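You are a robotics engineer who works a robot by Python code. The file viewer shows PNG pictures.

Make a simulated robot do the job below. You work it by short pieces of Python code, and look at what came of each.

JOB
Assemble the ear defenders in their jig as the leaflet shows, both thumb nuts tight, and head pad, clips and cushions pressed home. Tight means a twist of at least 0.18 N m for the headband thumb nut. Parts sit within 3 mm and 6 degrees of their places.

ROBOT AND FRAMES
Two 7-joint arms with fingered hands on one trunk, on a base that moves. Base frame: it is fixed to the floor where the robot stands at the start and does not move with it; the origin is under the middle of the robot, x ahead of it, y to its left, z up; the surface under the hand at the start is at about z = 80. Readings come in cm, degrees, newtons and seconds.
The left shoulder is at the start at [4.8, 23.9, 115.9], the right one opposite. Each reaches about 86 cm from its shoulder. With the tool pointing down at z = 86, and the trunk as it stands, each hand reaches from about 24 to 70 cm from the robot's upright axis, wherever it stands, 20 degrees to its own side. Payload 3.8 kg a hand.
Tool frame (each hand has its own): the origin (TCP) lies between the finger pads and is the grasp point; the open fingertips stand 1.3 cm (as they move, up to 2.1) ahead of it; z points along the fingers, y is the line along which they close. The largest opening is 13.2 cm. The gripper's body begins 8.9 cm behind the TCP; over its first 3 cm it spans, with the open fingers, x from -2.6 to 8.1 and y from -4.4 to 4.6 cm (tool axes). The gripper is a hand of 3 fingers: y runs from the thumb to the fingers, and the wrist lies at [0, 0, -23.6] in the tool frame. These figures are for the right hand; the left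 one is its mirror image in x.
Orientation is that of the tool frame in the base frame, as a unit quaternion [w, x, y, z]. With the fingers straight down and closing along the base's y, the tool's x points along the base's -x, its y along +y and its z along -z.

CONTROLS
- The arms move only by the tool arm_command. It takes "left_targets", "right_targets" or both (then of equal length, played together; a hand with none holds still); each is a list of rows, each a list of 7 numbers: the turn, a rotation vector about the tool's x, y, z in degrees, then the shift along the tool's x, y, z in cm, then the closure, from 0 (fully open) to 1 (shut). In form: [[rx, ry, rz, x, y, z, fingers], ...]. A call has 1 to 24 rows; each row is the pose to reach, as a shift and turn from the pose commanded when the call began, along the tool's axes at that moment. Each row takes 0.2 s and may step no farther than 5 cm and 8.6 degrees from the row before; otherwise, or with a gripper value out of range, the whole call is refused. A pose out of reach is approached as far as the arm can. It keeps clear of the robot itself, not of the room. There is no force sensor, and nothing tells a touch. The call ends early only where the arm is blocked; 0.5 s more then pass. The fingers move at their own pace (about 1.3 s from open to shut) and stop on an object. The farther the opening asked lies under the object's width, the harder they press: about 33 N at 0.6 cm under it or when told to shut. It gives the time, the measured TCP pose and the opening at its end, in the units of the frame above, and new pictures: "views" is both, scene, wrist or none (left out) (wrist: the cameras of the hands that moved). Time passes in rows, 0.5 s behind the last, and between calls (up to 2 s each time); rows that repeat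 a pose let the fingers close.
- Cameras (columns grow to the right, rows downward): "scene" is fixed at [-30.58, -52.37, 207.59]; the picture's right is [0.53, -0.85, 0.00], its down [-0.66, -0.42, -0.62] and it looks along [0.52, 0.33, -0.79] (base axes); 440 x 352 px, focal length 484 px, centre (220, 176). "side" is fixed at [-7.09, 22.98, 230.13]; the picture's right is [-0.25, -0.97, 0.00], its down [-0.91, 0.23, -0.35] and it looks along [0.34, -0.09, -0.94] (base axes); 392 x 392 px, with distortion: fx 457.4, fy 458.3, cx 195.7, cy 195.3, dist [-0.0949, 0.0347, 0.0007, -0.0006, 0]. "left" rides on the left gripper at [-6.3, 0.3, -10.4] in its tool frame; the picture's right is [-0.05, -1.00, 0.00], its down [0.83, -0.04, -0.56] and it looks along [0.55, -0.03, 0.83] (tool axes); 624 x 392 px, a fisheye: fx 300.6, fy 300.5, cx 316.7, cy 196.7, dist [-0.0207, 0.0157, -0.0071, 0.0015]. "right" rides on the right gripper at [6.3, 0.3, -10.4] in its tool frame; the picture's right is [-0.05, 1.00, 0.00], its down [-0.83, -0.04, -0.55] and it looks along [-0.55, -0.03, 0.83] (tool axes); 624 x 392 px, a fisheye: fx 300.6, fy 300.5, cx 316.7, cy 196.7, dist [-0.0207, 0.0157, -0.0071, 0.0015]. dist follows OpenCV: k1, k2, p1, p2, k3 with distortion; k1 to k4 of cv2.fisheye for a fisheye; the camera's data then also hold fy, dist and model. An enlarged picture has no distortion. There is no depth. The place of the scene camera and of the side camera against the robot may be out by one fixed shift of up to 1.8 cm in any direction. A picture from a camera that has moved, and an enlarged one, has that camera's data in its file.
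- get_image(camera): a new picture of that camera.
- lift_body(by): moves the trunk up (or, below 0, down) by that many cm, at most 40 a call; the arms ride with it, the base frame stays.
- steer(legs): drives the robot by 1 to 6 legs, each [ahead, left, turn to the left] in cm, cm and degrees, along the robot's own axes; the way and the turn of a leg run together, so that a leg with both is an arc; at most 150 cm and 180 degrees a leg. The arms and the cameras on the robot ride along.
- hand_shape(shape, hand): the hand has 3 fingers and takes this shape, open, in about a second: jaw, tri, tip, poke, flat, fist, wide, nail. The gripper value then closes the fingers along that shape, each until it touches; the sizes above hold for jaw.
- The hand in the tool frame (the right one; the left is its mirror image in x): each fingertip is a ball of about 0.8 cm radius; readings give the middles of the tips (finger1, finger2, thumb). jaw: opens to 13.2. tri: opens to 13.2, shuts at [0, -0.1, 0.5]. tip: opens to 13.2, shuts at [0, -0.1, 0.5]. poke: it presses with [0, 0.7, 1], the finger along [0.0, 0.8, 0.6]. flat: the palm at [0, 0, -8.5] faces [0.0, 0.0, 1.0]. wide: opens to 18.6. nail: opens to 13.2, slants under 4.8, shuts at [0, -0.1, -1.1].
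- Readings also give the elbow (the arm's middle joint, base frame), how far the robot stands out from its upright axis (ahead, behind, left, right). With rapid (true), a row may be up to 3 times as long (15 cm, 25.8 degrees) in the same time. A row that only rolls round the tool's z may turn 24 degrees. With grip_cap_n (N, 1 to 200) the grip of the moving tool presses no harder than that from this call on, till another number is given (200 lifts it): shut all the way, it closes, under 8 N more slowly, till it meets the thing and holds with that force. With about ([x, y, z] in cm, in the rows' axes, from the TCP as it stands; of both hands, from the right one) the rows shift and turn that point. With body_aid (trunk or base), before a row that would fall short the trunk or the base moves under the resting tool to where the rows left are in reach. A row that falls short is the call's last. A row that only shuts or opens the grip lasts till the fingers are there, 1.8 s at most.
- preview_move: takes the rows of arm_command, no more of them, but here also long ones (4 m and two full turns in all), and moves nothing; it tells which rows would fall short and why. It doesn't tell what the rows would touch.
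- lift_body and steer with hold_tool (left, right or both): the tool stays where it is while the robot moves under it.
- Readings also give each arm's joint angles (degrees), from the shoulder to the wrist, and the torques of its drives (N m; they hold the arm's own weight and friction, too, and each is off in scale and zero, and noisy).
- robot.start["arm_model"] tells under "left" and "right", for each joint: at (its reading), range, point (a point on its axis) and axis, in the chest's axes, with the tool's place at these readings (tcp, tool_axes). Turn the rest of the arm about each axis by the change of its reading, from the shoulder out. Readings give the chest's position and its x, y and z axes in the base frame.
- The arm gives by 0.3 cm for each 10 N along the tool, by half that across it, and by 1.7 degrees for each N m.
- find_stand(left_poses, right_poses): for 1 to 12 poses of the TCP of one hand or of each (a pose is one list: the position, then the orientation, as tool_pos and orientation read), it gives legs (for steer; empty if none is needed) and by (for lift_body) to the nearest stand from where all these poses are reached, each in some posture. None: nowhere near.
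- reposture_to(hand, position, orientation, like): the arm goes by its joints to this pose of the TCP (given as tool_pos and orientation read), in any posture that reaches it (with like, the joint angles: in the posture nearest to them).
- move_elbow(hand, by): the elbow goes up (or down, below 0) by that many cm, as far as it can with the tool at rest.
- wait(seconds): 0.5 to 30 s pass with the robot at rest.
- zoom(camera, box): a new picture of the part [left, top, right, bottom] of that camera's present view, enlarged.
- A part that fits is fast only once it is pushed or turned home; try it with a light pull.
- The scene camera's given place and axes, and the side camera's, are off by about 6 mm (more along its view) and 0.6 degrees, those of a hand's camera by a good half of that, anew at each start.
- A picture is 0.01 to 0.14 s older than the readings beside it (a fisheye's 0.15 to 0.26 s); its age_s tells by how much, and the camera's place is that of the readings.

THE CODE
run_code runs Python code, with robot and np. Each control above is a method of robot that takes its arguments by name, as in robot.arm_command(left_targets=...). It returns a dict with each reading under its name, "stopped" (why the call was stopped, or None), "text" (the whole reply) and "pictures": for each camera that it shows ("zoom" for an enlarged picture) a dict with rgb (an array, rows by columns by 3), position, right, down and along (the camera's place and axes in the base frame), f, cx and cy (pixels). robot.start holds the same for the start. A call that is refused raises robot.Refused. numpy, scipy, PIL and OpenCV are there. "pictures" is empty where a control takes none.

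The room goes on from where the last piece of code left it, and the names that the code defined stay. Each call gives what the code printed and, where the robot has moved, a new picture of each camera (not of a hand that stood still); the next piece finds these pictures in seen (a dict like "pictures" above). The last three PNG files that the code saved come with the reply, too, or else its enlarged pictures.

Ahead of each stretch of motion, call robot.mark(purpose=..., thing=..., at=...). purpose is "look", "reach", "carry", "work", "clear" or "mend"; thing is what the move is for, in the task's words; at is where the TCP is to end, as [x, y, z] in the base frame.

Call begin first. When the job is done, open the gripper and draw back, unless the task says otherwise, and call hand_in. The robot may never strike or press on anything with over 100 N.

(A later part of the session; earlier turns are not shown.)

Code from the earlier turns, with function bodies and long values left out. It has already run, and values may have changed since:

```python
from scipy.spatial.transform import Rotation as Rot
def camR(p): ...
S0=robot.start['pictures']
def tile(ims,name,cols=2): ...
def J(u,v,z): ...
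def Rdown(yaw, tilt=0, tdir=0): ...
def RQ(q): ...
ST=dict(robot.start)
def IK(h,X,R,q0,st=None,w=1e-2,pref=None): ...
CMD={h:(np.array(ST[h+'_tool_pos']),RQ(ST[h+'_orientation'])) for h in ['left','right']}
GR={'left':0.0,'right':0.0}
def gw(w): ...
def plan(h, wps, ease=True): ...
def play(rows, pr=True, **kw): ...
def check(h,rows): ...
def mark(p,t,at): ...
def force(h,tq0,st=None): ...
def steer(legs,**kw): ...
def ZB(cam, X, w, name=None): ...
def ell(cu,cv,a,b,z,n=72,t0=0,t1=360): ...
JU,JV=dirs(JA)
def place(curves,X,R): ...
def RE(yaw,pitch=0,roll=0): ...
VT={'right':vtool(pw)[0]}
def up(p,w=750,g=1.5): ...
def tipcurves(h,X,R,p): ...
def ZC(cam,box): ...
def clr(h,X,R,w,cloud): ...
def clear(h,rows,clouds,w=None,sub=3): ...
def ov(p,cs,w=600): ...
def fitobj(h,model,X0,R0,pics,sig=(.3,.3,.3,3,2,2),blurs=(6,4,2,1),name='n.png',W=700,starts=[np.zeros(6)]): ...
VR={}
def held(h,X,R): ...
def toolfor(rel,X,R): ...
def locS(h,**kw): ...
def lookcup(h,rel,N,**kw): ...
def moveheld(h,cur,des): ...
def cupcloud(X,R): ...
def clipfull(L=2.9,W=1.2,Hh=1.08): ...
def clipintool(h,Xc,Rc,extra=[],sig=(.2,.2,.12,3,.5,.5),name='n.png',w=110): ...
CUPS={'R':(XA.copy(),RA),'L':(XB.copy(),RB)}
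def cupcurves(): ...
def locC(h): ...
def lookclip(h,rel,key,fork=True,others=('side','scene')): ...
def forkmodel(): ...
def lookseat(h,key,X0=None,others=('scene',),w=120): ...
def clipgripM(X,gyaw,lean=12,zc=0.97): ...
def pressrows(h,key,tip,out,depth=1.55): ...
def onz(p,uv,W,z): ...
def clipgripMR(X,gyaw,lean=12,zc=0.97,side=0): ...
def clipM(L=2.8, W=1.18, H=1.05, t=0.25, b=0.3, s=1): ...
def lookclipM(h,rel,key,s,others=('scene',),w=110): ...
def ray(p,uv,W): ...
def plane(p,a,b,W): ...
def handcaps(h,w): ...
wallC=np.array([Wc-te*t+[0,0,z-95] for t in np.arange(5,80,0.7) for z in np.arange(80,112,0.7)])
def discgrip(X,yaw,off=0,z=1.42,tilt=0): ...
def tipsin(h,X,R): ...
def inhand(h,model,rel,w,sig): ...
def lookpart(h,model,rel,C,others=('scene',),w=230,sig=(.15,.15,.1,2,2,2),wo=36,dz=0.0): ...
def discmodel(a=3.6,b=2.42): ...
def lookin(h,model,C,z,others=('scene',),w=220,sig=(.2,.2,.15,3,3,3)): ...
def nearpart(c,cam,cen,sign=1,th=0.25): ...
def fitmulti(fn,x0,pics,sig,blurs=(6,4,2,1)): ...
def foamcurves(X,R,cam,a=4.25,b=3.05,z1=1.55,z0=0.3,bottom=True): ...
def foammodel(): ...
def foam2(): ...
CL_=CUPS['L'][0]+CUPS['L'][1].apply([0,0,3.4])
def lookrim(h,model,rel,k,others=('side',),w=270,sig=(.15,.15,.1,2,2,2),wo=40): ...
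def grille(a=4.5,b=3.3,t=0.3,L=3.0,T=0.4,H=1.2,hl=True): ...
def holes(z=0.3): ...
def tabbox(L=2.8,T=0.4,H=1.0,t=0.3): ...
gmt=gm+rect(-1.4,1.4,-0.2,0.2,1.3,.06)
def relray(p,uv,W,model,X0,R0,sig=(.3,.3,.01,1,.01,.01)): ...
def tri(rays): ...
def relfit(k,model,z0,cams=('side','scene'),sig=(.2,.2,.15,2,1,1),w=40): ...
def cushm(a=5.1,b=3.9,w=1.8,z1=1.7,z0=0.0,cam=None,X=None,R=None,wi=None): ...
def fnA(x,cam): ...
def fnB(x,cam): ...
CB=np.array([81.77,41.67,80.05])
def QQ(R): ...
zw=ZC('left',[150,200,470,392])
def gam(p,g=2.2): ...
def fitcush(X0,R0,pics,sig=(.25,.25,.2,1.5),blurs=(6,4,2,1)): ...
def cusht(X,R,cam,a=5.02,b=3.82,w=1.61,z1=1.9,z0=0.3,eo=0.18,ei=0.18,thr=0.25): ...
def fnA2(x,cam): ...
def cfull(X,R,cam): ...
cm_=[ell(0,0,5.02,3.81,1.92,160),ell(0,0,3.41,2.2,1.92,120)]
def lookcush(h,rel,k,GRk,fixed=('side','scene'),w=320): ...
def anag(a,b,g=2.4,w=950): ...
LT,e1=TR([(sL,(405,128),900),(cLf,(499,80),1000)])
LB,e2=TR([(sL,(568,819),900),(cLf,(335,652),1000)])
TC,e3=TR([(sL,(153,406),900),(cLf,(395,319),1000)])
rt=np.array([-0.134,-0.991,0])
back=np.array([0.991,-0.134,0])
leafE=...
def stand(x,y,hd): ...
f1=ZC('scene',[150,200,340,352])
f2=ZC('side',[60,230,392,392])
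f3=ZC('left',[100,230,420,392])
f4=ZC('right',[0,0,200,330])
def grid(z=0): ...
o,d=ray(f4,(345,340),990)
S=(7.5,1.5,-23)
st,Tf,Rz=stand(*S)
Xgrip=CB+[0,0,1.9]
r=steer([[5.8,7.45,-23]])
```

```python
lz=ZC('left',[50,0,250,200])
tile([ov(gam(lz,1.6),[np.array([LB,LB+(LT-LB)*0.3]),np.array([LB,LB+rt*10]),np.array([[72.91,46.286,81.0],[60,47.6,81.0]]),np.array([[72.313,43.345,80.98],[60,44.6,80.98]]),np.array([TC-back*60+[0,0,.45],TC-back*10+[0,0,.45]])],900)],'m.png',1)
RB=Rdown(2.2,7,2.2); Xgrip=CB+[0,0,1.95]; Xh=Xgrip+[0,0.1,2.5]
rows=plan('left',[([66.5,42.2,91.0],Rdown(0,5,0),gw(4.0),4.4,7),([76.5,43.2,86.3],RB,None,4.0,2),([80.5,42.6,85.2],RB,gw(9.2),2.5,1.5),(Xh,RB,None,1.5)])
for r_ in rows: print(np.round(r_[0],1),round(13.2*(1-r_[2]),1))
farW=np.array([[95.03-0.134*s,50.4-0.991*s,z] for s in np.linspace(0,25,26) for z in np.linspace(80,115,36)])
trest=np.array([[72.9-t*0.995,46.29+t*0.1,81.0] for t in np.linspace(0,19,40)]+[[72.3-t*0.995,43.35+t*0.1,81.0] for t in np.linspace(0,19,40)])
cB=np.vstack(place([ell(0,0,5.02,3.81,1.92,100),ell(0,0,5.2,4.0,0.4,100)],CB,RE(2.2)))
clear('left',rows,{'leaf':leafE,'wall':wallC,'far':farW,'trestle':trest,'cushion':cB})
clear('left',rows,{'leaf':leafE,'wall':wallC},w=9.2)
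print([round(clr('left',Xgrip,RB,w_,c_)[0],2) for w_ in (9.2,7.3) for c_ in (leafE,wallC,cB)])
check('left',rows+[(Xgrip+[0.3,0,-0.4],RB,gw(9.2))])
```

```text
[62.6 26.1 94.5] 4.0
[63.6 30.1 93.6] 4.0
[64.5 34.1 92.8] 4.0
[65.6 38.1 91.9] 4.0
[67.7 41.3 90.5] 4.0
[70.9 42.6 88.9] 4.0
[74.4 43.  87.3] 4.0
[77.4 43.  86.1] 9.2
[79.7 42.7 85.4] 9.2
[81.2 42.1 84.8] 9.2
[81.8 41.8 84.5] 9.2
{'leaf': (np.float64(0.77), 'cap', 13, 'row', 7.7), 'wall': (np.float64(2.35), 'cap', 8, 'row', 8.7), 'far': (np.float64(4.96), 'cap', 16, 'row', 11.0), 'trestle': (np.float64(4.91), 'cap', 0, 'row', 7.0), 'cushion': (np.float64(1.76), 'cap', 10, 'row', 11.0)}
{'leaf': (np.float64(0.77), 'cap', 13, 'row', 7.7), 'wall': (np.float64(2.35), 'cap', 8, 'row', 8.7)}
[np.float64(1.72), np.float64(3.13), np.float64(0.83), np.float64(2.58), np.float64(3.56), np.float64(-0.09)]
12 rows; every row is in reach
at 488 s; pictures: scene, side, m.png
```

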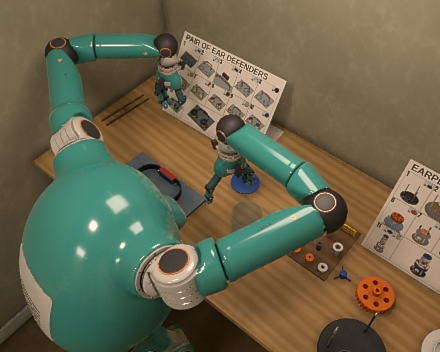

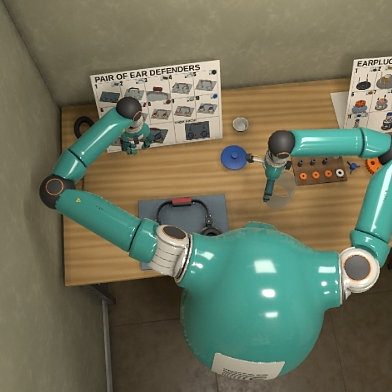

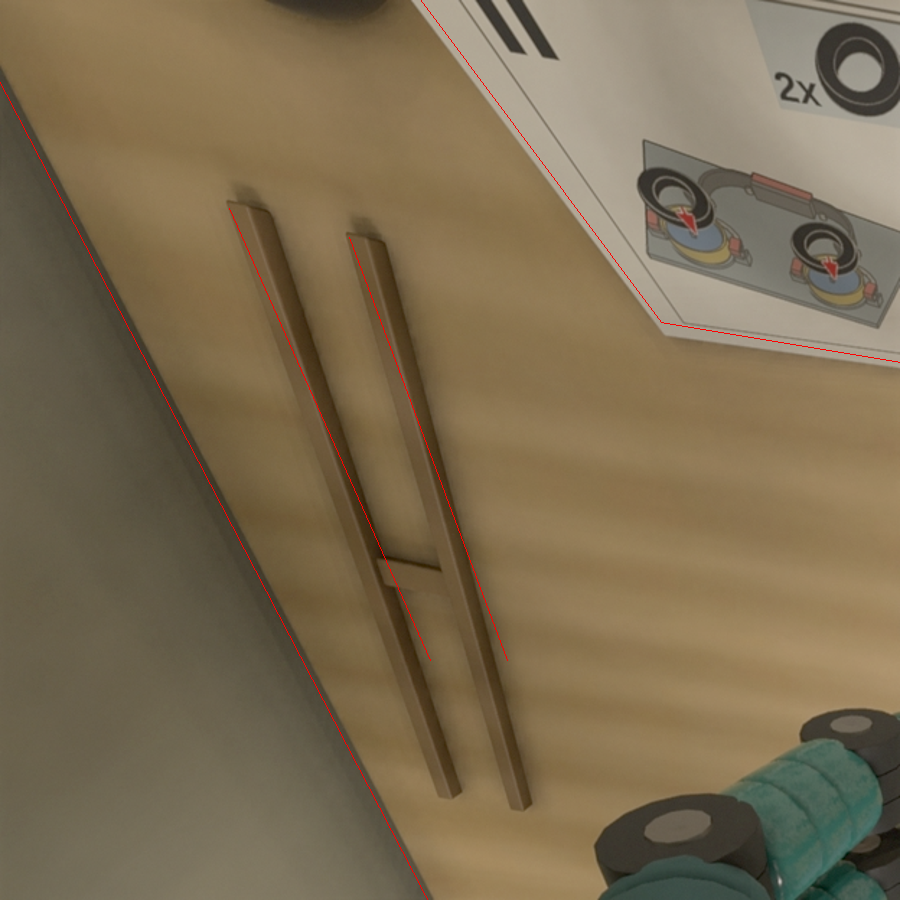

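```python
rows=plan('left',[([66.5,42.4,91.0],Rdown(0,5,0),gw(4.0),4.4,7),([76.5,43.4,86.3],RB,None,4.0,2),([80.5,42.7,85.2],RB,None,2.5,1.5),(Xh,RB,None,1.5)])
rows=[(X_,R_,gw(4.0) if X_[0]<78.5 else gw(7.0) if X_[0]<80.5 else gw(9.2)) for X_,R_,_ in rows]; rows.append(rows[-1])
o=clear('left',rows,{'leaf':leafE,'wall':wallC,'cushion':cB})
if o['leaf'][0]>1.5 and check('left',rows):
    r=play({'left':rows})
    p=ZB('left',CB+[0,0,1.9],280)
    X,R=fitobj('left',cm_,CB,RE(2.2),[p],sig=(.35,.35,.2,2,1,1),name=None); tipsin('left',X,R)
    tile([ov(gam(p),place(cm_,X,R)+tipcurves('left',VT['left'],VR['left'],p),950),up(ZB('scene',CB+[0,0,8],80),950)],'m.png',2)
```

```text
{'leaf': (np.float64(1.59), 'cap', 13, 'row', 8.3), 'wall': (np.float64(2.39), 'cap', 8, 'row', 9.3), 'cushion': (np.float64(1.76), 'cap', 10, 'row', 10.7)}
12 rows; every row is in reach
t=491.1 left at [81.8  41.58 84.36] d=[ 0.03 -0.19 -0.14] dR=[ 0.103  0.007 -0.127] w=8.94 elbow=[49.14, 38.92, 110.98] v=25.4
   q=[65.3, 71.3, -46.4, 36.7, -95.7, 77.2, -87.4] tq=[11.06, 12.99, 4.08, 0.79, 0.05, -0.17, -0.11]
   tips=[[-1.22, 5.27, 0.59], [1.15, 5.32, 0.52], [0.01, -5.48, 0.32]]
score 687 at [81.611 41.53  80.125] J [37.387 33.425 80.125] ypr [ 2.194 -0.379  0.198]
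Traceback (most recent call last):
  File "code401", line 7, in <module>
    X,R=fitobj('left',cm_,CB,RE(2.2),[p],sig=(.35,.35,.2,2,1,1),name=None); tipsin('left',X,R)
        ~~~~~~^^^^^^^^^^^^^^^^^^^^^^^^^^^^^^^^^^^^^^^^^^^^^^^^^^^^^^^^^^^^
  File "code193", line 9, in fitobj
    Xv,Rv=vtool(hp[0]); VT[h]=Xv; VR[h]=Rv; print('  in tool',Rv.inv().apply(X-Xv),'tool vs cmd',Xv-CMD[h][0])
          ~~~~~^^^^^^^
  File "code49", line 4, in vtool
    X,R=toolof(p); X=X+R.apply(TIPOFF[p['cam']])
        ~~~~~~^^^
  File "code26", line 6, in toolof
    t,Rc=TC[p['cam']]; R=Rot.from_matrix(camR(p))*Rc.inv(); return p['position']-R.apply(t),R
         ~~^^^^^^^^^^
IndexError: only integers, slices (`:`), ellipsis (`...`), numpy.newaxis (`None`) and integer or boolean arrays are valid indices
at 491 s; pictures: scene, left, side, 2915_zoom.png
```

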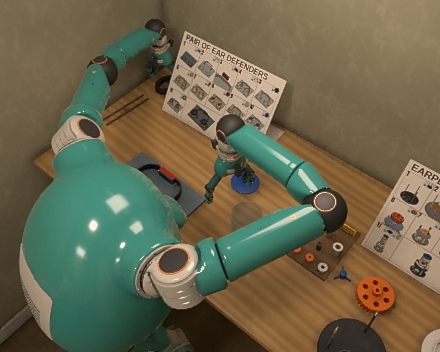

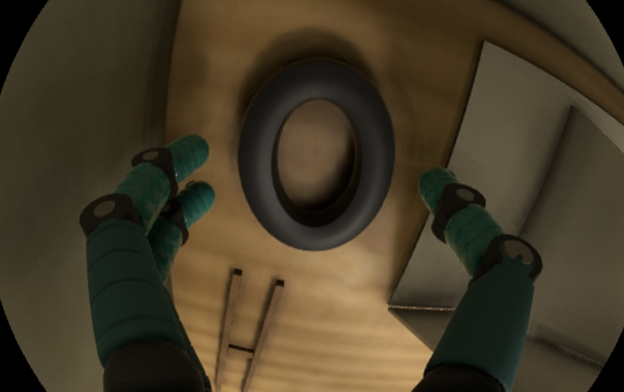

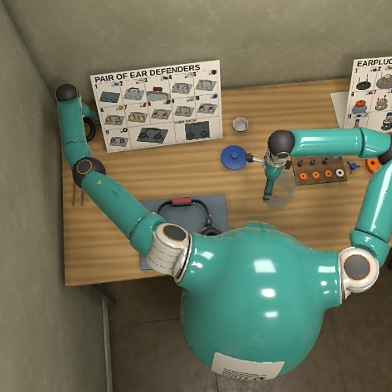

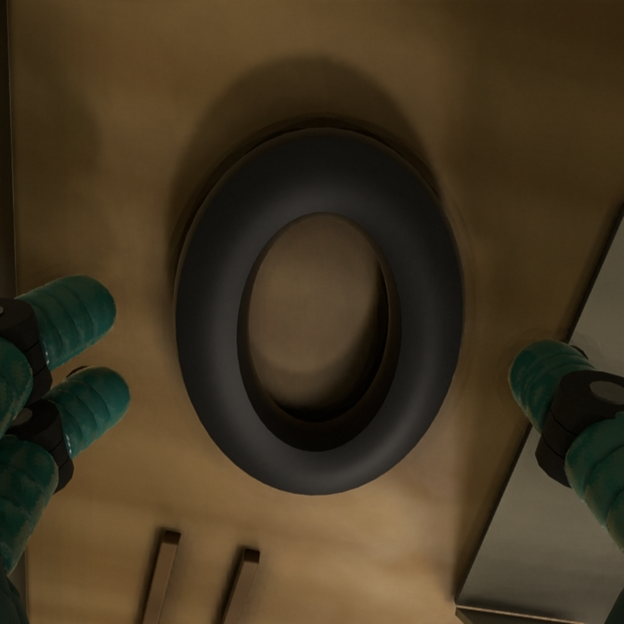

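```python
import linecache
TABC=TC.copy()
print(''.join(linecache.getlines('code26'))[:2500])
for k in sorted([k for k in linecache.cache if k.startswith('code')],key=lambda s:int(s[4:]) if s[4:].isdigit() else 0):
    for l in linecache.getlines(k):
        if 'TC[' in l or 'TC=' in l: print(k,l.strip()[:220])
```

```text
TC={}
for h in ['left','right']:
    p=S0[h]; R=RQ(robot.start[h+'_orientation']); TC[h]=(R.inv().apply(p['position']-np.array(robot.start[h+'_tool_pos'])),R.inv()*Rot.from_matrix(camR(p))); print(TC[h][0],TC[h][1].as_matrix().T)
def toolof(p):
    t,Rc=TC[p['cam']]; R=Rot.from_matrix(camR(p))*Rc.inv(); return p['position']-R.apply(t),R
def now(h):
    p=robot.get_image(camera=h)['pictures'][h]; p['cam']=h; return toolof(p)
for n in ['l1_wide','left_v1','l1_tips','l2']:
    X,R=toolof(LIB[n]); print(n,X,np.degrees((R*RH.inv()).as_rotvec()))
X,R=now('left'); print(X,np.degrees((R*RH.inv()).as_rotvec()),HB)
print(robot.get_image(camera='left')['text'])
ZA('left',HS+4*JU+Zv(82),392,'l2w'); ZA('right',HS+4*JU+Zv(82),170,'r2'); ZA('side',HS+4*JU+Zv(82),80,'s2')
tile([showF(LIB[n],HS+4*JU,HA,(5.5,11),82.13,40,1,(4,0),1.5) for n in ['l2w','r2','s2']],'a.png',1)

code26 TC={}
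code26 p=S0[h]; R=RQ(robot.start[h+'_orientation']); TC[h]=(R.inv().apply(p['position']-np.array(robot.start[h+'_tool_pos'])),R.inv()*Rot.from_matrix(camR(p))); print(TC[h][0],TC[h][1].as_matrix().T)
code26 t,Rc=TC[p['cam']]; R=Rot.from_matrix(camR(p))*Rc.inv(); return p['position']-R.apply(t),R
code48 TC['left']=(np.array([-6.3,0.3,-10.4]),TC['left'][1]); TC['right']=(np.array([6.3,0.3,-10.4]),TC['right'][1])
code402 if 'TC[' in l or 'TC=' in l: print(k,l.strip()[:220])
at 491 s; pictures: none, as the robot has not moved
```

```python
TC={}
for h in ['left','right']:
    p0=S0[h]; Rq=RQ(robot.start[h+'_orientation']); TC[h]=(np.array([-6.3 if h=='left' else 6.3,0.3,-10.4]),Rq.inv()*Rot.from_matrix(camR(p0))); print(TC[h][1].as_matrix().T.round(2))
p=ZB('left',CB+[0,0,1.9],280)
X,R=fitobj('left',cm_,CB,RE(2.2),[p],sig=(.35,.35,.2,2,1,1),name=None); tipsin('left',X,R)
tile([ov(gam(p),place(cm_,X,R)+tipcurves('left',VT['left'],VR['left'],p),950),up(ZB('scene',CB+[0,0,8],80),950)],'m.png',2)
```

```text
[[-0.05 -1.    0.  ]
 [ 0.83 -0.04 -0.56]
 [ 0.55 -0.03  0.83]]
[[-0.05  1.   -0.  ]
 [-0.83 -0.04 -0.56]
 [-0.55 -0.03  0.83]]
score 678 at [81.617 41.53  80.133] J [37.393 33.426 80.133] ypr [ 2.125 -0.388  0.249]
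  in tool [ 0.629 -0.096  4.263] tool vs cmd [-0.053 -0.141 -0.059]
  tips [array([1.41, 5.38, 3.84]), array([-0.95,  5.43,  3.64]), array([ 0.16, -5.37,  4.01])]
at 491 s; pictures: m.png
```

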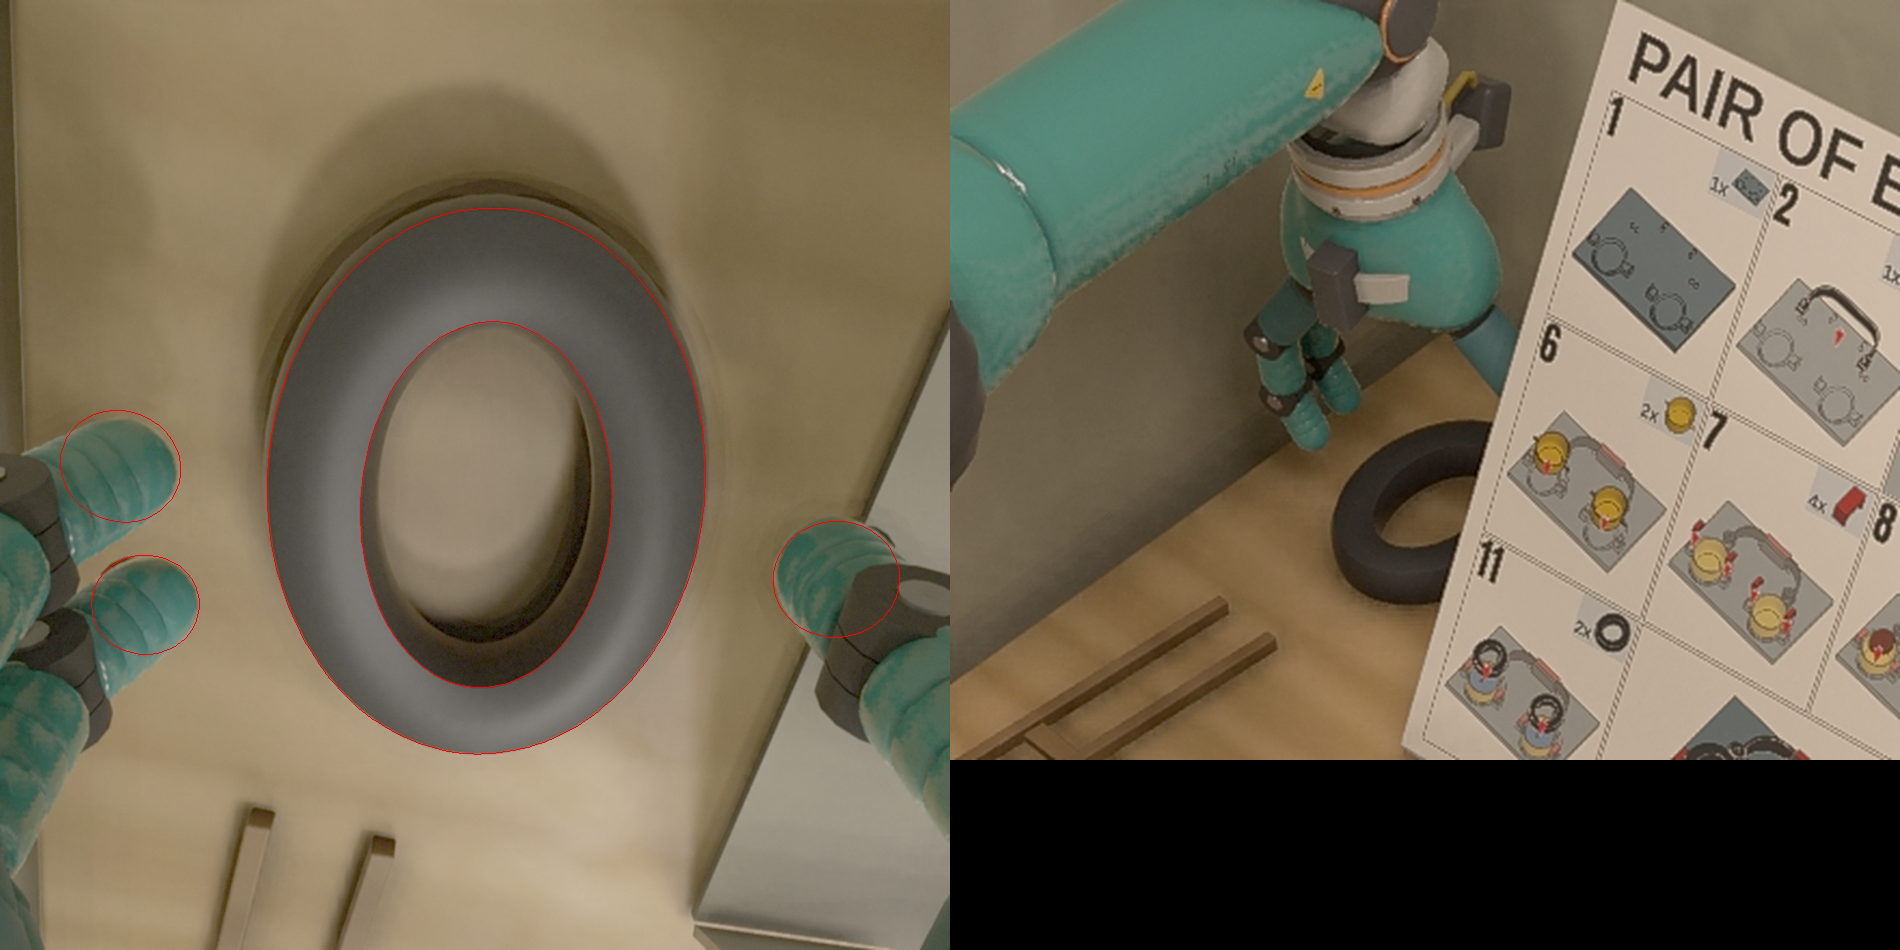

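```python
X0,R0=CMD['left']; tq0=list(ST['left_joint torques']); CBv=X.copy(); RBv=R
Rg=Rdown(2.2,5.5,2.2); Xg=X0+[-0.2,-0.03,-2.5]; g=GR['left']
rows=plan('left',[(Xg,Rg,None,1.1)])+[(Xg,Rg,g)]
print([round(clr('left',Xg+[0,-0.14,0],Rg,9.2,c_)[0],2) for c_ in (leafE,wallC)])
if check('left',rows):
    r=play({'left':rows}); print(force('left',tq0))
    p=ZB('left',CBv+[0,0,1.9],320)
    X,R=fitobj('left',cm_,CBv,RBv,[p],sig=(.2,.2,.2,2,1,1),name=None); tipsin('left',X,R)
    tp=np.array([R.inv().apply(VT['left']+VR['left'].apply(t)-X) for t in ST['left_fingertips']])
    if abs(tp[:,0].mean())<0.3 and 1.25<tp[:,2].mean()<1.68:
        r=play({'left':[(Xg,Rg,gw(6.2))]*4},grip_cap_n=30); print(force('left',tq0))
        p=ZB('left',CBv+[0,0,1.9],320)
        X,R=fitobj('left',cm_,CBv,RBv,[p],sig=(.2,.2,.2,2,1,1),name=None); tipsin('left',X,R)
    tile([ov(gam(p),place(cm_,X,R)+tipcurves('left',VT['left'],VR['left'],p),950),up(ZB('scene',CB+[0,0,4],50),950)],'m.png',2)
```

```text
[np.float64(1.62), np.float64(3.2)]
5 rows; every row is in reach
t=492.2 left at [81.6  41.47 81.85] d=[ 0.03 -0.27 -0.15] dR=[-0.213 -0.006 -0.146] w=8.94 elbow=[50.06, 36.94, 109.83] v=23.6
   q=[66.0, 67.5, -47.0, 29.9, -95.7, 76.4, -91.1] tq=[11.69, 12.74, 3.6, 0.61, 0.04, -0.2, -0.1]
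   tips=[[-1.22, 5.27, 0.59], [1.16, 5.31, 0.42], [0.01, -5.48, 0.32]]
[-0.334  0.35  -0.252 -0.09  -0.05  -0.018]
score 694 at [81.538 41.61  79.954] J [37.302 33.491 79.954] ypr [ 2.373 -0.146  0.537]
  in tool [ 0.088 -0.106  2.068] tool vs cmd [-0.145 -0.019  0.02 ]
  tips [array([1.21, 5.39, 1.52]), array([-1.18,  5.45,  1.46]), array([-0.13, -5.35,  1.82])]
t=493.8 left at [81.55 41.6  81.84] d=[-0.02 -0.14 -0.16] dR=[-0.211 -0.12  -0.146] w=7.01 elbow=[49.97, 37.25, 110.18] v=23.9
   q=[66.0, 67.6, -47.0, 30.0, -95.7, 76.4, -91.0] tq=[12.09, 11.71, 3.31, 0.45, 0.03, -0.12, -0.14]
   tips=[[-1.21, 4.3, 0.44], [1.25, 4.19, 0.55], [-0.04, -4.53, 0.38]]
[-0.455  1.159  0.246 -0.247 -0.132  0.009]
score 674 at [81.646 41.564 80.15 ] J [37.416 33.464 80.15 ] ypr [ 2.872 -0.252  0.602]
  in tool [ 0.019 -0.043  1.876] tool vs cmd [-0.089 -0.127  0.019]
  tips [array([1.16, 4.35, 1.47]), array([-1.28,  4.27,  1.13]), array([-0.15, -4.46,  1.57])]
at 494 s; pictures: scene, left, side, m.png
```

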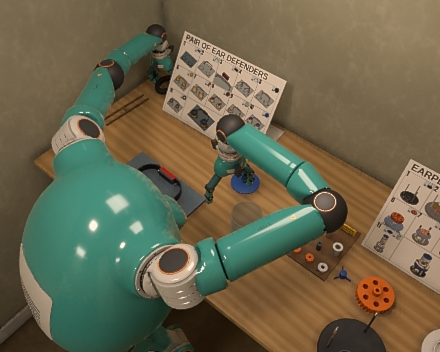

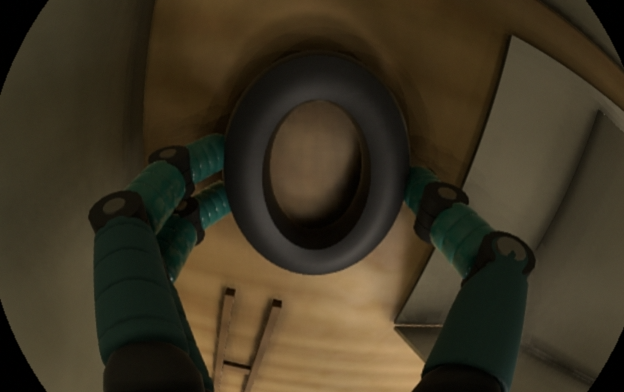

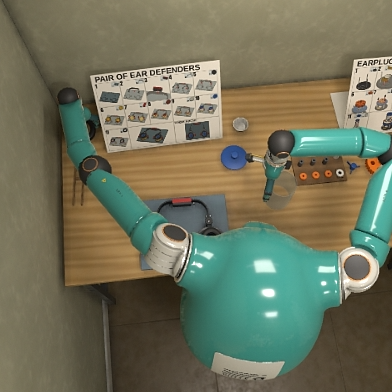

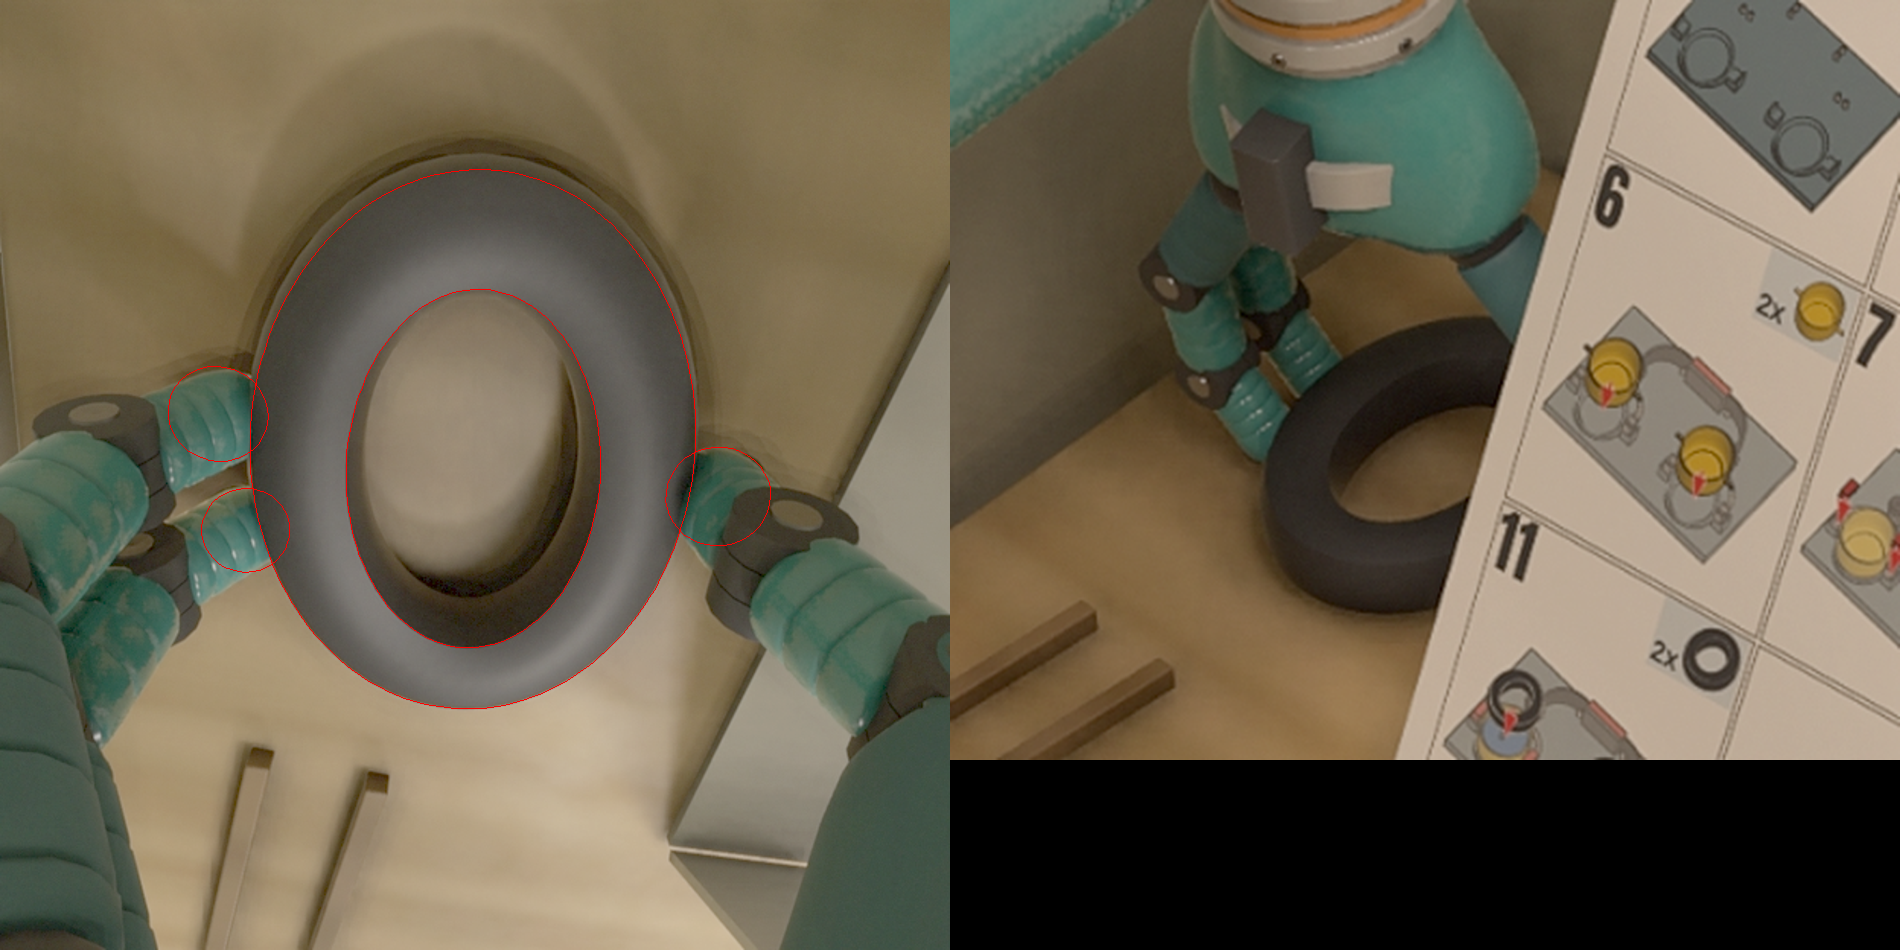

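```python
X0,R0=CMD['left']; rel=held('left',X,R); g=gw(6.0)
rows=plan('left',[(X0+[-0.3,0.7,3.0],None,g,1.8,1.5),([76.0,43.75,86.0],None,None,3.2,2),([67,43.8,88.0],None,None,4.4,5),([58.5,31,89.5],Rdown(-12,5.5,-12),None,4.4)])
for r_ in rows: print(np.round(r_[0],1))
o=clear('left',[(X_+[-0.09,-0.13,0],R_,g_) for X_,R_,g_ in rows],{'leaf':leafE,'wall':wallC,'trestle':trest},w=7.3)
if o['leaf'][0]>1.5 and o['wall'][0]>1.5 and check('left',rows):
    mark('carry','second cushion onto the left cup',CL_+[0,0,1.6])
    r=play({'left':rows})
    rel,im=inhand('left',cm_,rel,320,(.15,.15,.15,2,2,2)); print(rel[0],(VR['left']*rel[1]).as_euler('ZYX',degrees=True)); tile([im],'m.png',1)
```

```text
[81.5 42.  83. ]
[81.  42.4 84.6]
[78.4 43.1 85.5]
[75.3 43.7 86.2]
[71.1 43.8 87.1]
[67.2 42.7 87.9]
[64.3 39.7 88.5]
[62.  36.2 88.9]
[59.7 32.7 89.3]
[58.5 31.  89.5]
{'leaf': (np.float64(1.41), 'cap', 13, 'row', 3.3), 'wall': (np.float64(2.52), 'cap', 8, 'row', 4.0), 'trestle': (np.float64(4.19), 'cap', 0, 'row', 4.0)}
at 494 s; pictures: none, as the robot has not moved
```

```python
rows=plan('left',[(X0+[-0.3,1.3,3.0],None,g,1.8,1.5),([76.0,44.1,86.0],None,None,3.2,2),([67,44.2,88.0],None,None,4.4,5),([58.5,31,89.5],Rdown(-12,5.5,-12),None,4.4)])
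o=clear('left',[(X_+[-0.09,-0.13,0],R_,g_) for X_,R_,g_ in rows],{'leaf':leafE,'wall':wallC,'trestle':trest},w=7.3)
if o['leaf'][0]>1.5 and o['wall'][0]>1.5 and check('left',rows):
    mark('carry','second cushion onto the left cup',CL_+[0,0,1.6])
    r=play({'left':rows})
    rel,im=inhand('left',cm_,rel,320,(.15,.15,.15,2,2,2)); print(rel[0],(VR['left']*rel[1]).as_euler('ZYX',degrees=True)); tile([im],'m.png',1)
```

```text
{'leaf': (np.float64(1.84), 'cap', 13, 'row', 3.3), 'wall': (np.float64(2.16), 'cap', 8, 'row', 4.0), 'trestle': (np.float64(4.32), 'cap', 0, 'row', 4.0)}
10 rows; every row is in reach
t=496.4 left at [58.3  30.8  89.66] d=[-0.2  -0.2   0.16] dR=[ 0.11  -0.046  0.048] w=6.99 elbow=[36.19, 48.79, 127.02] v=33.0
   q=[31.1, 114.7, -36.3, 120.2, -81.4, 56.9, -52.7] tq=[5.46, 11.69, 5.81, -1.67, 0.06, 0.0, -0.16]
   tips=[[-1.21, 4.3, 0.44], [1.25, 4.19, 0.55], [-0.04, -4.53, 0.38]]
score 664 at [58.535 30.827 87.973] J [16.432 19.005 87.973] ypr [-10.963  -0.808   0.979]
  in tool [-0.047 -0.025  1.851] tool vs cmd [-0.177 -0.096  0.311]
  tips [array([1.14, 4.33, 1.41]), array([-1.31,  4.27,  1.1 ]), array([-0.22, -4.47,  1.56])]
[-0.047 -0.025  1.851] [-10.963  -0.808   0.979]
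at 496 s; pictures: scene, left, side, m.png
```

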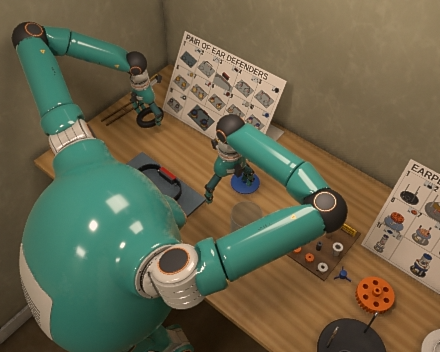

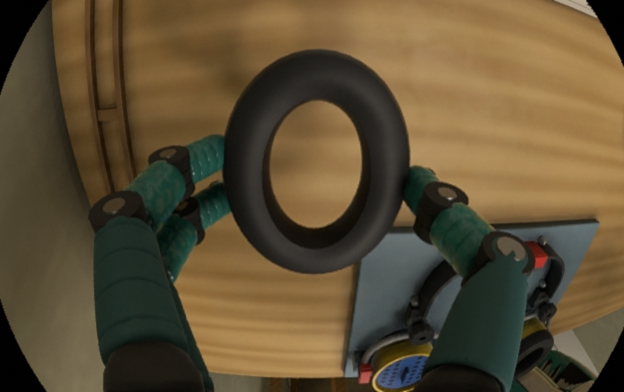

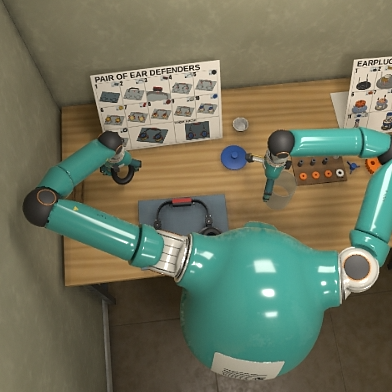

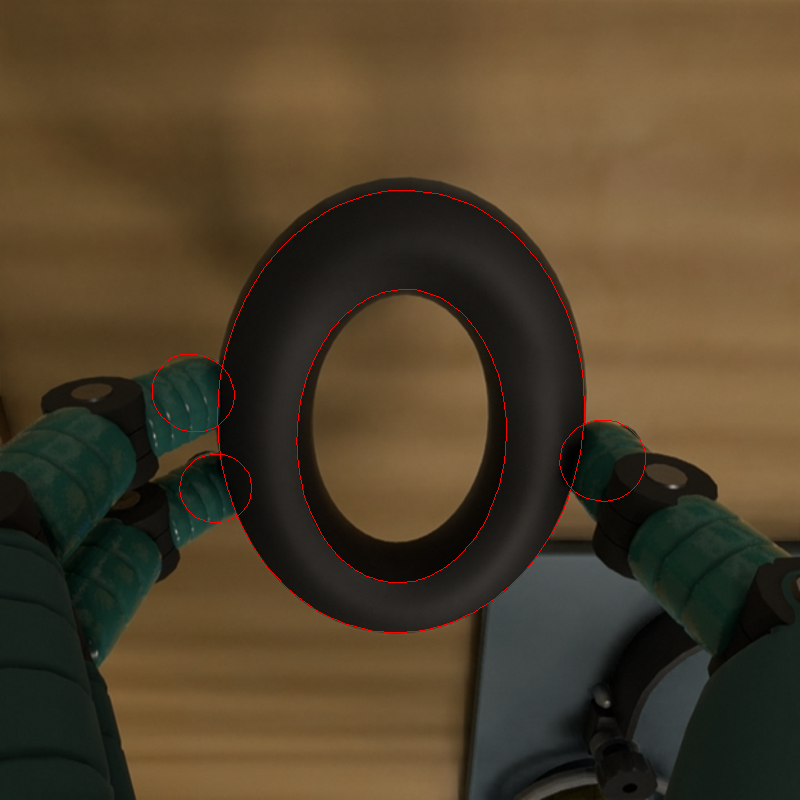

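```python
r=steer([[-9.2,-9.5,22]])
yawL=CUPS['L'][1].as_euler('ZYX',degrees=True)[0]
Xt,Rt=toolfor(rel,CL_+[0,0,0.6],RE(yawL,0,0.3)); print(Xt,Rt.as_euler('ZYX',degrees=True))
X0,R0=CMD['left']
rows=plan('left',[(Xt+[0.3,1.5,1.6],Rt,None,4.0,1.2),(Xt,Rt,None,2.0)]); rows.append(rows[-1])
for r_ in rows: print(np.round(r_[0],1))
check('left',rows+[(Xt+Rt.apply([0,0,2.2]),Rt,GR['left'])])
```

```text
None [  8.3    2.08 -22.1 ] [-2.66, -5.51, -1.1] [-1.87, -5.46, 115.42]
10 previews; dX [0.109 0.038 0.053] dR [ 0.008  0.073 -0.072] tips [ 0.018 -0.008  0.041 -0.051  0.003 -0.061  0.041  0.037  0.02 ] rms 0.8524679970357364
t=498.2 left at [33.4  39.65 89.62] d=[-0.109 -0.038 -0.053] dR=[-0.008 -0.073  0.072] w=6.98 elbow=[6.27, 48.16, 127.0] v=27.3
   q=[31.1, 114.7, -36.3, 120.1, -81.3, 56.9, -52.8] tq=[5.4, 11.5, 5.76, -1.5, -0.08, -0.02, -0.12]
   tips=[[-1.21, 4.3, 0.44], [1.25, 4.19, 0.55], [-0.04, -4.53, 0.38]]
10 previews; dX [-0.015 -0.037 -0.053] dR [ 0.012 -0.018  0.045] tips [-0.026  0.04   0.052  0.026 -0.021 -0.034 -0.004  0.051 -0.018] rms 0.913802340370858
t=498.2 right at [ 31.34  -7.46 100.04] d=[0.015 0.037 0.053] dR=[-0.012  0.018 -0.045] w=10.63 elbow=[32.94, -37.39, 123.2] v=-52.5
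   q=[110.6, 43.5, -71.6, 118.6, 102.6, -89.2, 101.6] tq=[14.87, 4.93, 4.83, -0.07, 0.04, 0.18, 0.0]
   tips=[[1.23, 6.06, 0.44], [-1.21, 6.13, 0.54], [-0.01, -6.34, 0.43]]
[30.494 25.145 87.341] [ 169.126    4.662 -179.122]
[33.1 37.7 89.6]
[32.4 34.3 89.4]
[31.7 30.9 89.2]
[31.  27.5 89. ]
[30.6 25.7 88. ]
[30.5 25.1 87.3]
[30.5 25.1 87.3]
8 rows; every row is in reach
at 498 s; pictures: scene, right, left, side
```

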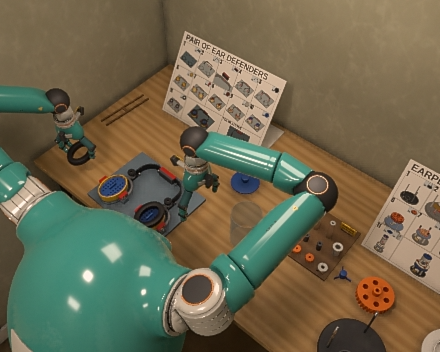

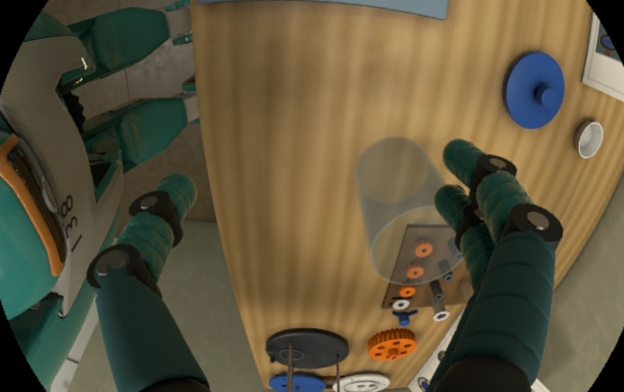

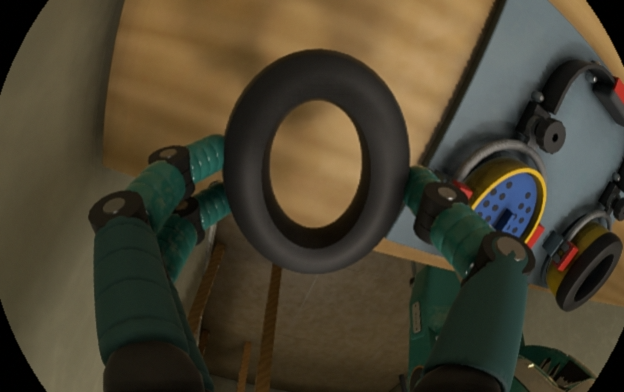

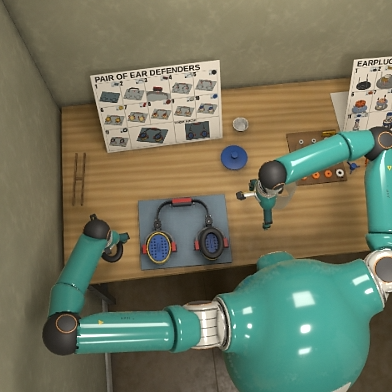

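```python
a,_=relfit('L',gmt,-0.9)
GRl=(J(-10.041,8.677,84.0),RE(-8.89,0,0))
r=play({'left':rows})
X,R,X2=lookcush('left',rel,'L',GRl)
```

```text
score 1134 at [30.678 25.056 84.9  ] J [-10.063   8.645  84.9  ] ypr [-9.62  -0.079  0.308]
score 1026 at [30.677 25.049 84.9  ] J [-10.063   8.638  84.9  ] ypr [-9.857 -0.079  0.308]
score 3415 at [30.703 25.083 84.024] J [-10.043   8.676  84.024] ypr [-8.88   0.182 -1.115]
off [ 0.02   0.032 -0.876] [ 0.851  0.267 -1.42 ]
t=500.0 left at [30.41 25.08 87.34] d=[-0.084 -0.065 -0.001] dR=[0.049 0.088 0.345] w=6.98 elbow=[10.92, 49.42, 115.72] v=29.4
   q=[39.4, 91.7, -32.7, 137.9, -99.2, 77.8, -40.2] tq=[5.47, 10.25, 5.77, 0.14, 0.06, -0.13, -0.21]
   tips=[[-1.21, 4.3, 0.44], [1.25, 4.19, 0.55], [-0.04, -4.53, 0.38]]
cam fit [ 0.01   0.097 -0.101  0.318 -0.577  0.008] score 6413 tool [30.318 25.108 87.58 ] vs cmd [-0.176 -0.037  0.24 ] [ 0.48  -0.203  0.039]
score 598 at [30.54  25.028 85.731] J [-10.195   8.595  85.731] ypr [-9.519  0.324  1.139]
  in tool [-0.078 -0.024  1.862] tool vs cmd [-0.176 -0.037  0.24 ]
14 holes; hand: [-0.132 -0.05   0.831] [0.211 0.406 0.833]
fixed: [-0.157  0.003  0.679] [-0.071  0.404  0.833]
at 500 s; pictures: scene, left, side, m.png
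```

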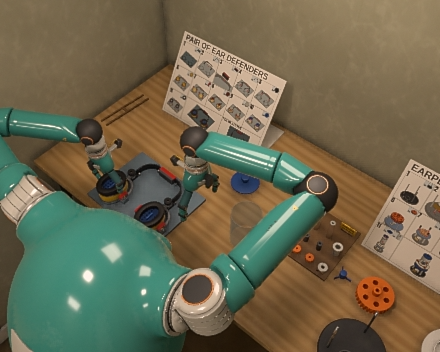

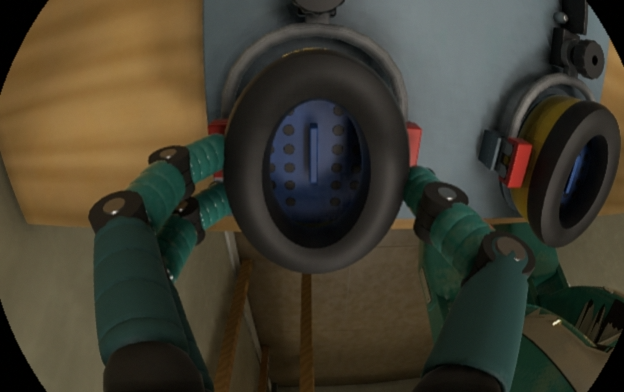

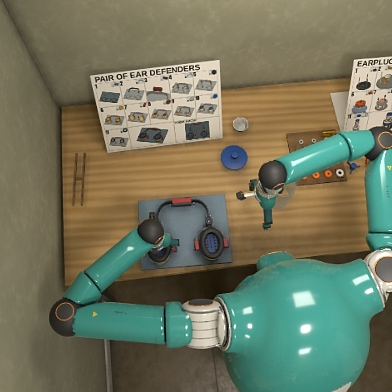

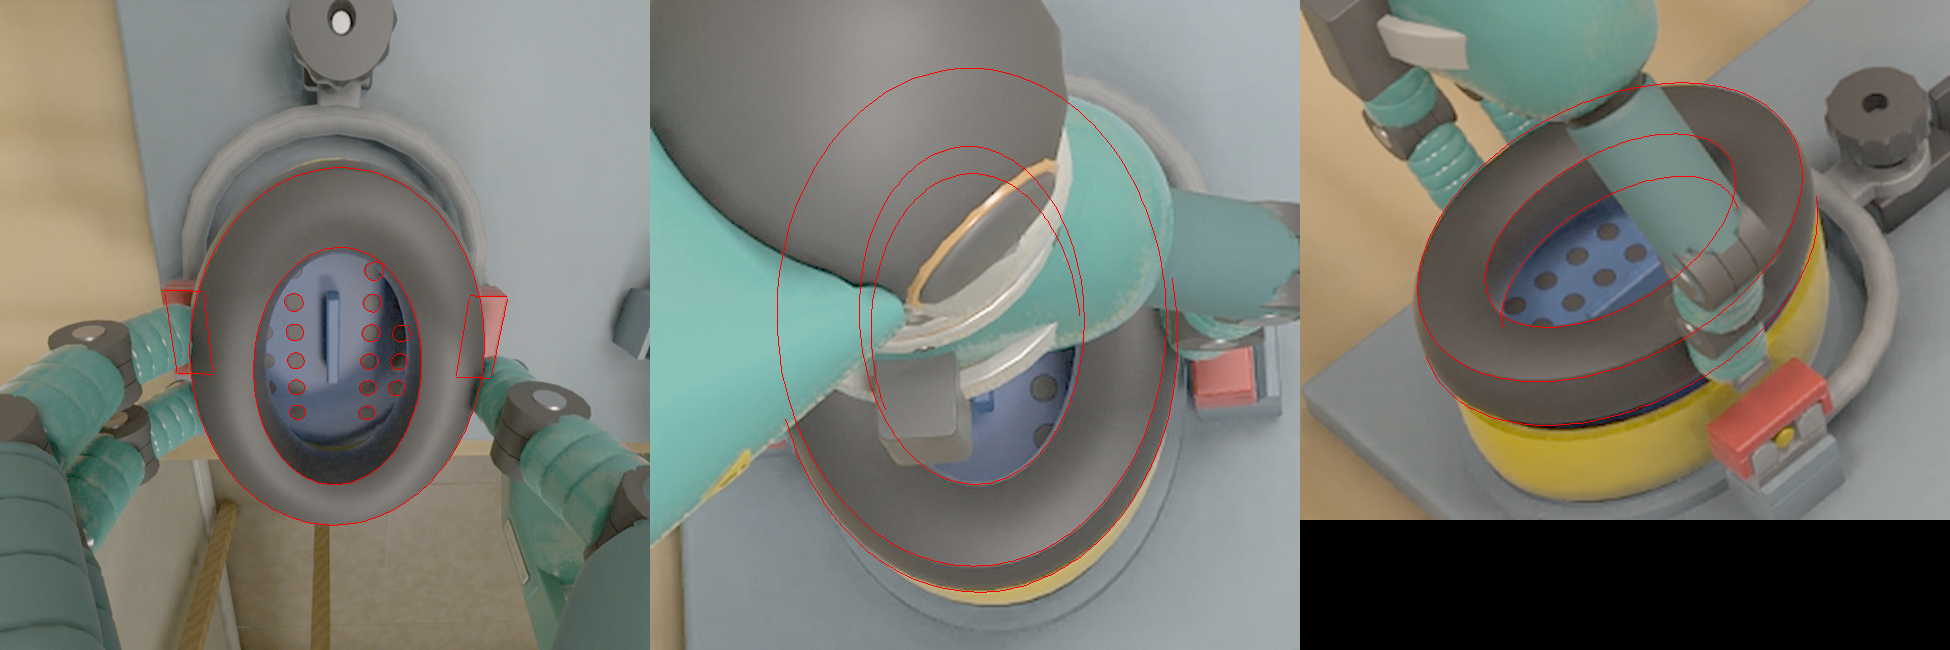

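```python
rel=held('left',X,R); X0,R0=CMD['left']; tq0=list(ST['left_joint torques']); g=GR['left']
d=0.13*JU+0.03*JV
r=play({'left':[(X0+d+[0,0,-0.35],R0,g),(X0+d+[0,0,-0.68],R0,g),(X0+d+[0,0,-0.68],R0,g)]})
print(force('left',tq0))
X,R,X2=lookcush('left',rel,'L',GRl)
```

```text
t=501.6 left at [30.55 25.2  86.58] d=[-0.077  0.047 -0.081] dR=[ 0.068  0.083 -0.111] w=6.98 elbow=[11.29, 49.39, 115.28] v=29.4
   q=[38.9, 90.9, -33.3, 137.2, -100.4, 77.5, -41.1] tq=[6.16, 10.48, 5.83, 0.24, 0.09, -0.2, -0.17]
   tips=[[-1.21, 4.3, 0.44], [1.25, 4.19, 0.55], [-0.04, -4.53, 0.38]]
[ 0.055  0.249 -1.524 -0.001 -0.001 -0.04 ]
cam fit [ 0.142  0.279 -0.003  0.125 -0.45   0.025] score 5711 tool [30.462 25.252 86.87 ] vs cmd [-0.165  0.1    0.209] [ 0.422 -0.16  -0.464]
score 636 at [30.646 25.172 84.99 ] J [-10.114   8.754  84.99 ] ypr [-10.307   0.23    0.496]
  in tool [-0.04  -0.028  1.889] tool vs cmd [-0.165  0.1    0.209]
11 holes; hand: [-0.051  0.11   0.09 ] [-0.576  0.308  0.189]
fixed: [-0.019  0.083  0.004] [-0.521  0.308  0.189]
at 502 s; pictures: scene, left, side, m.png
```

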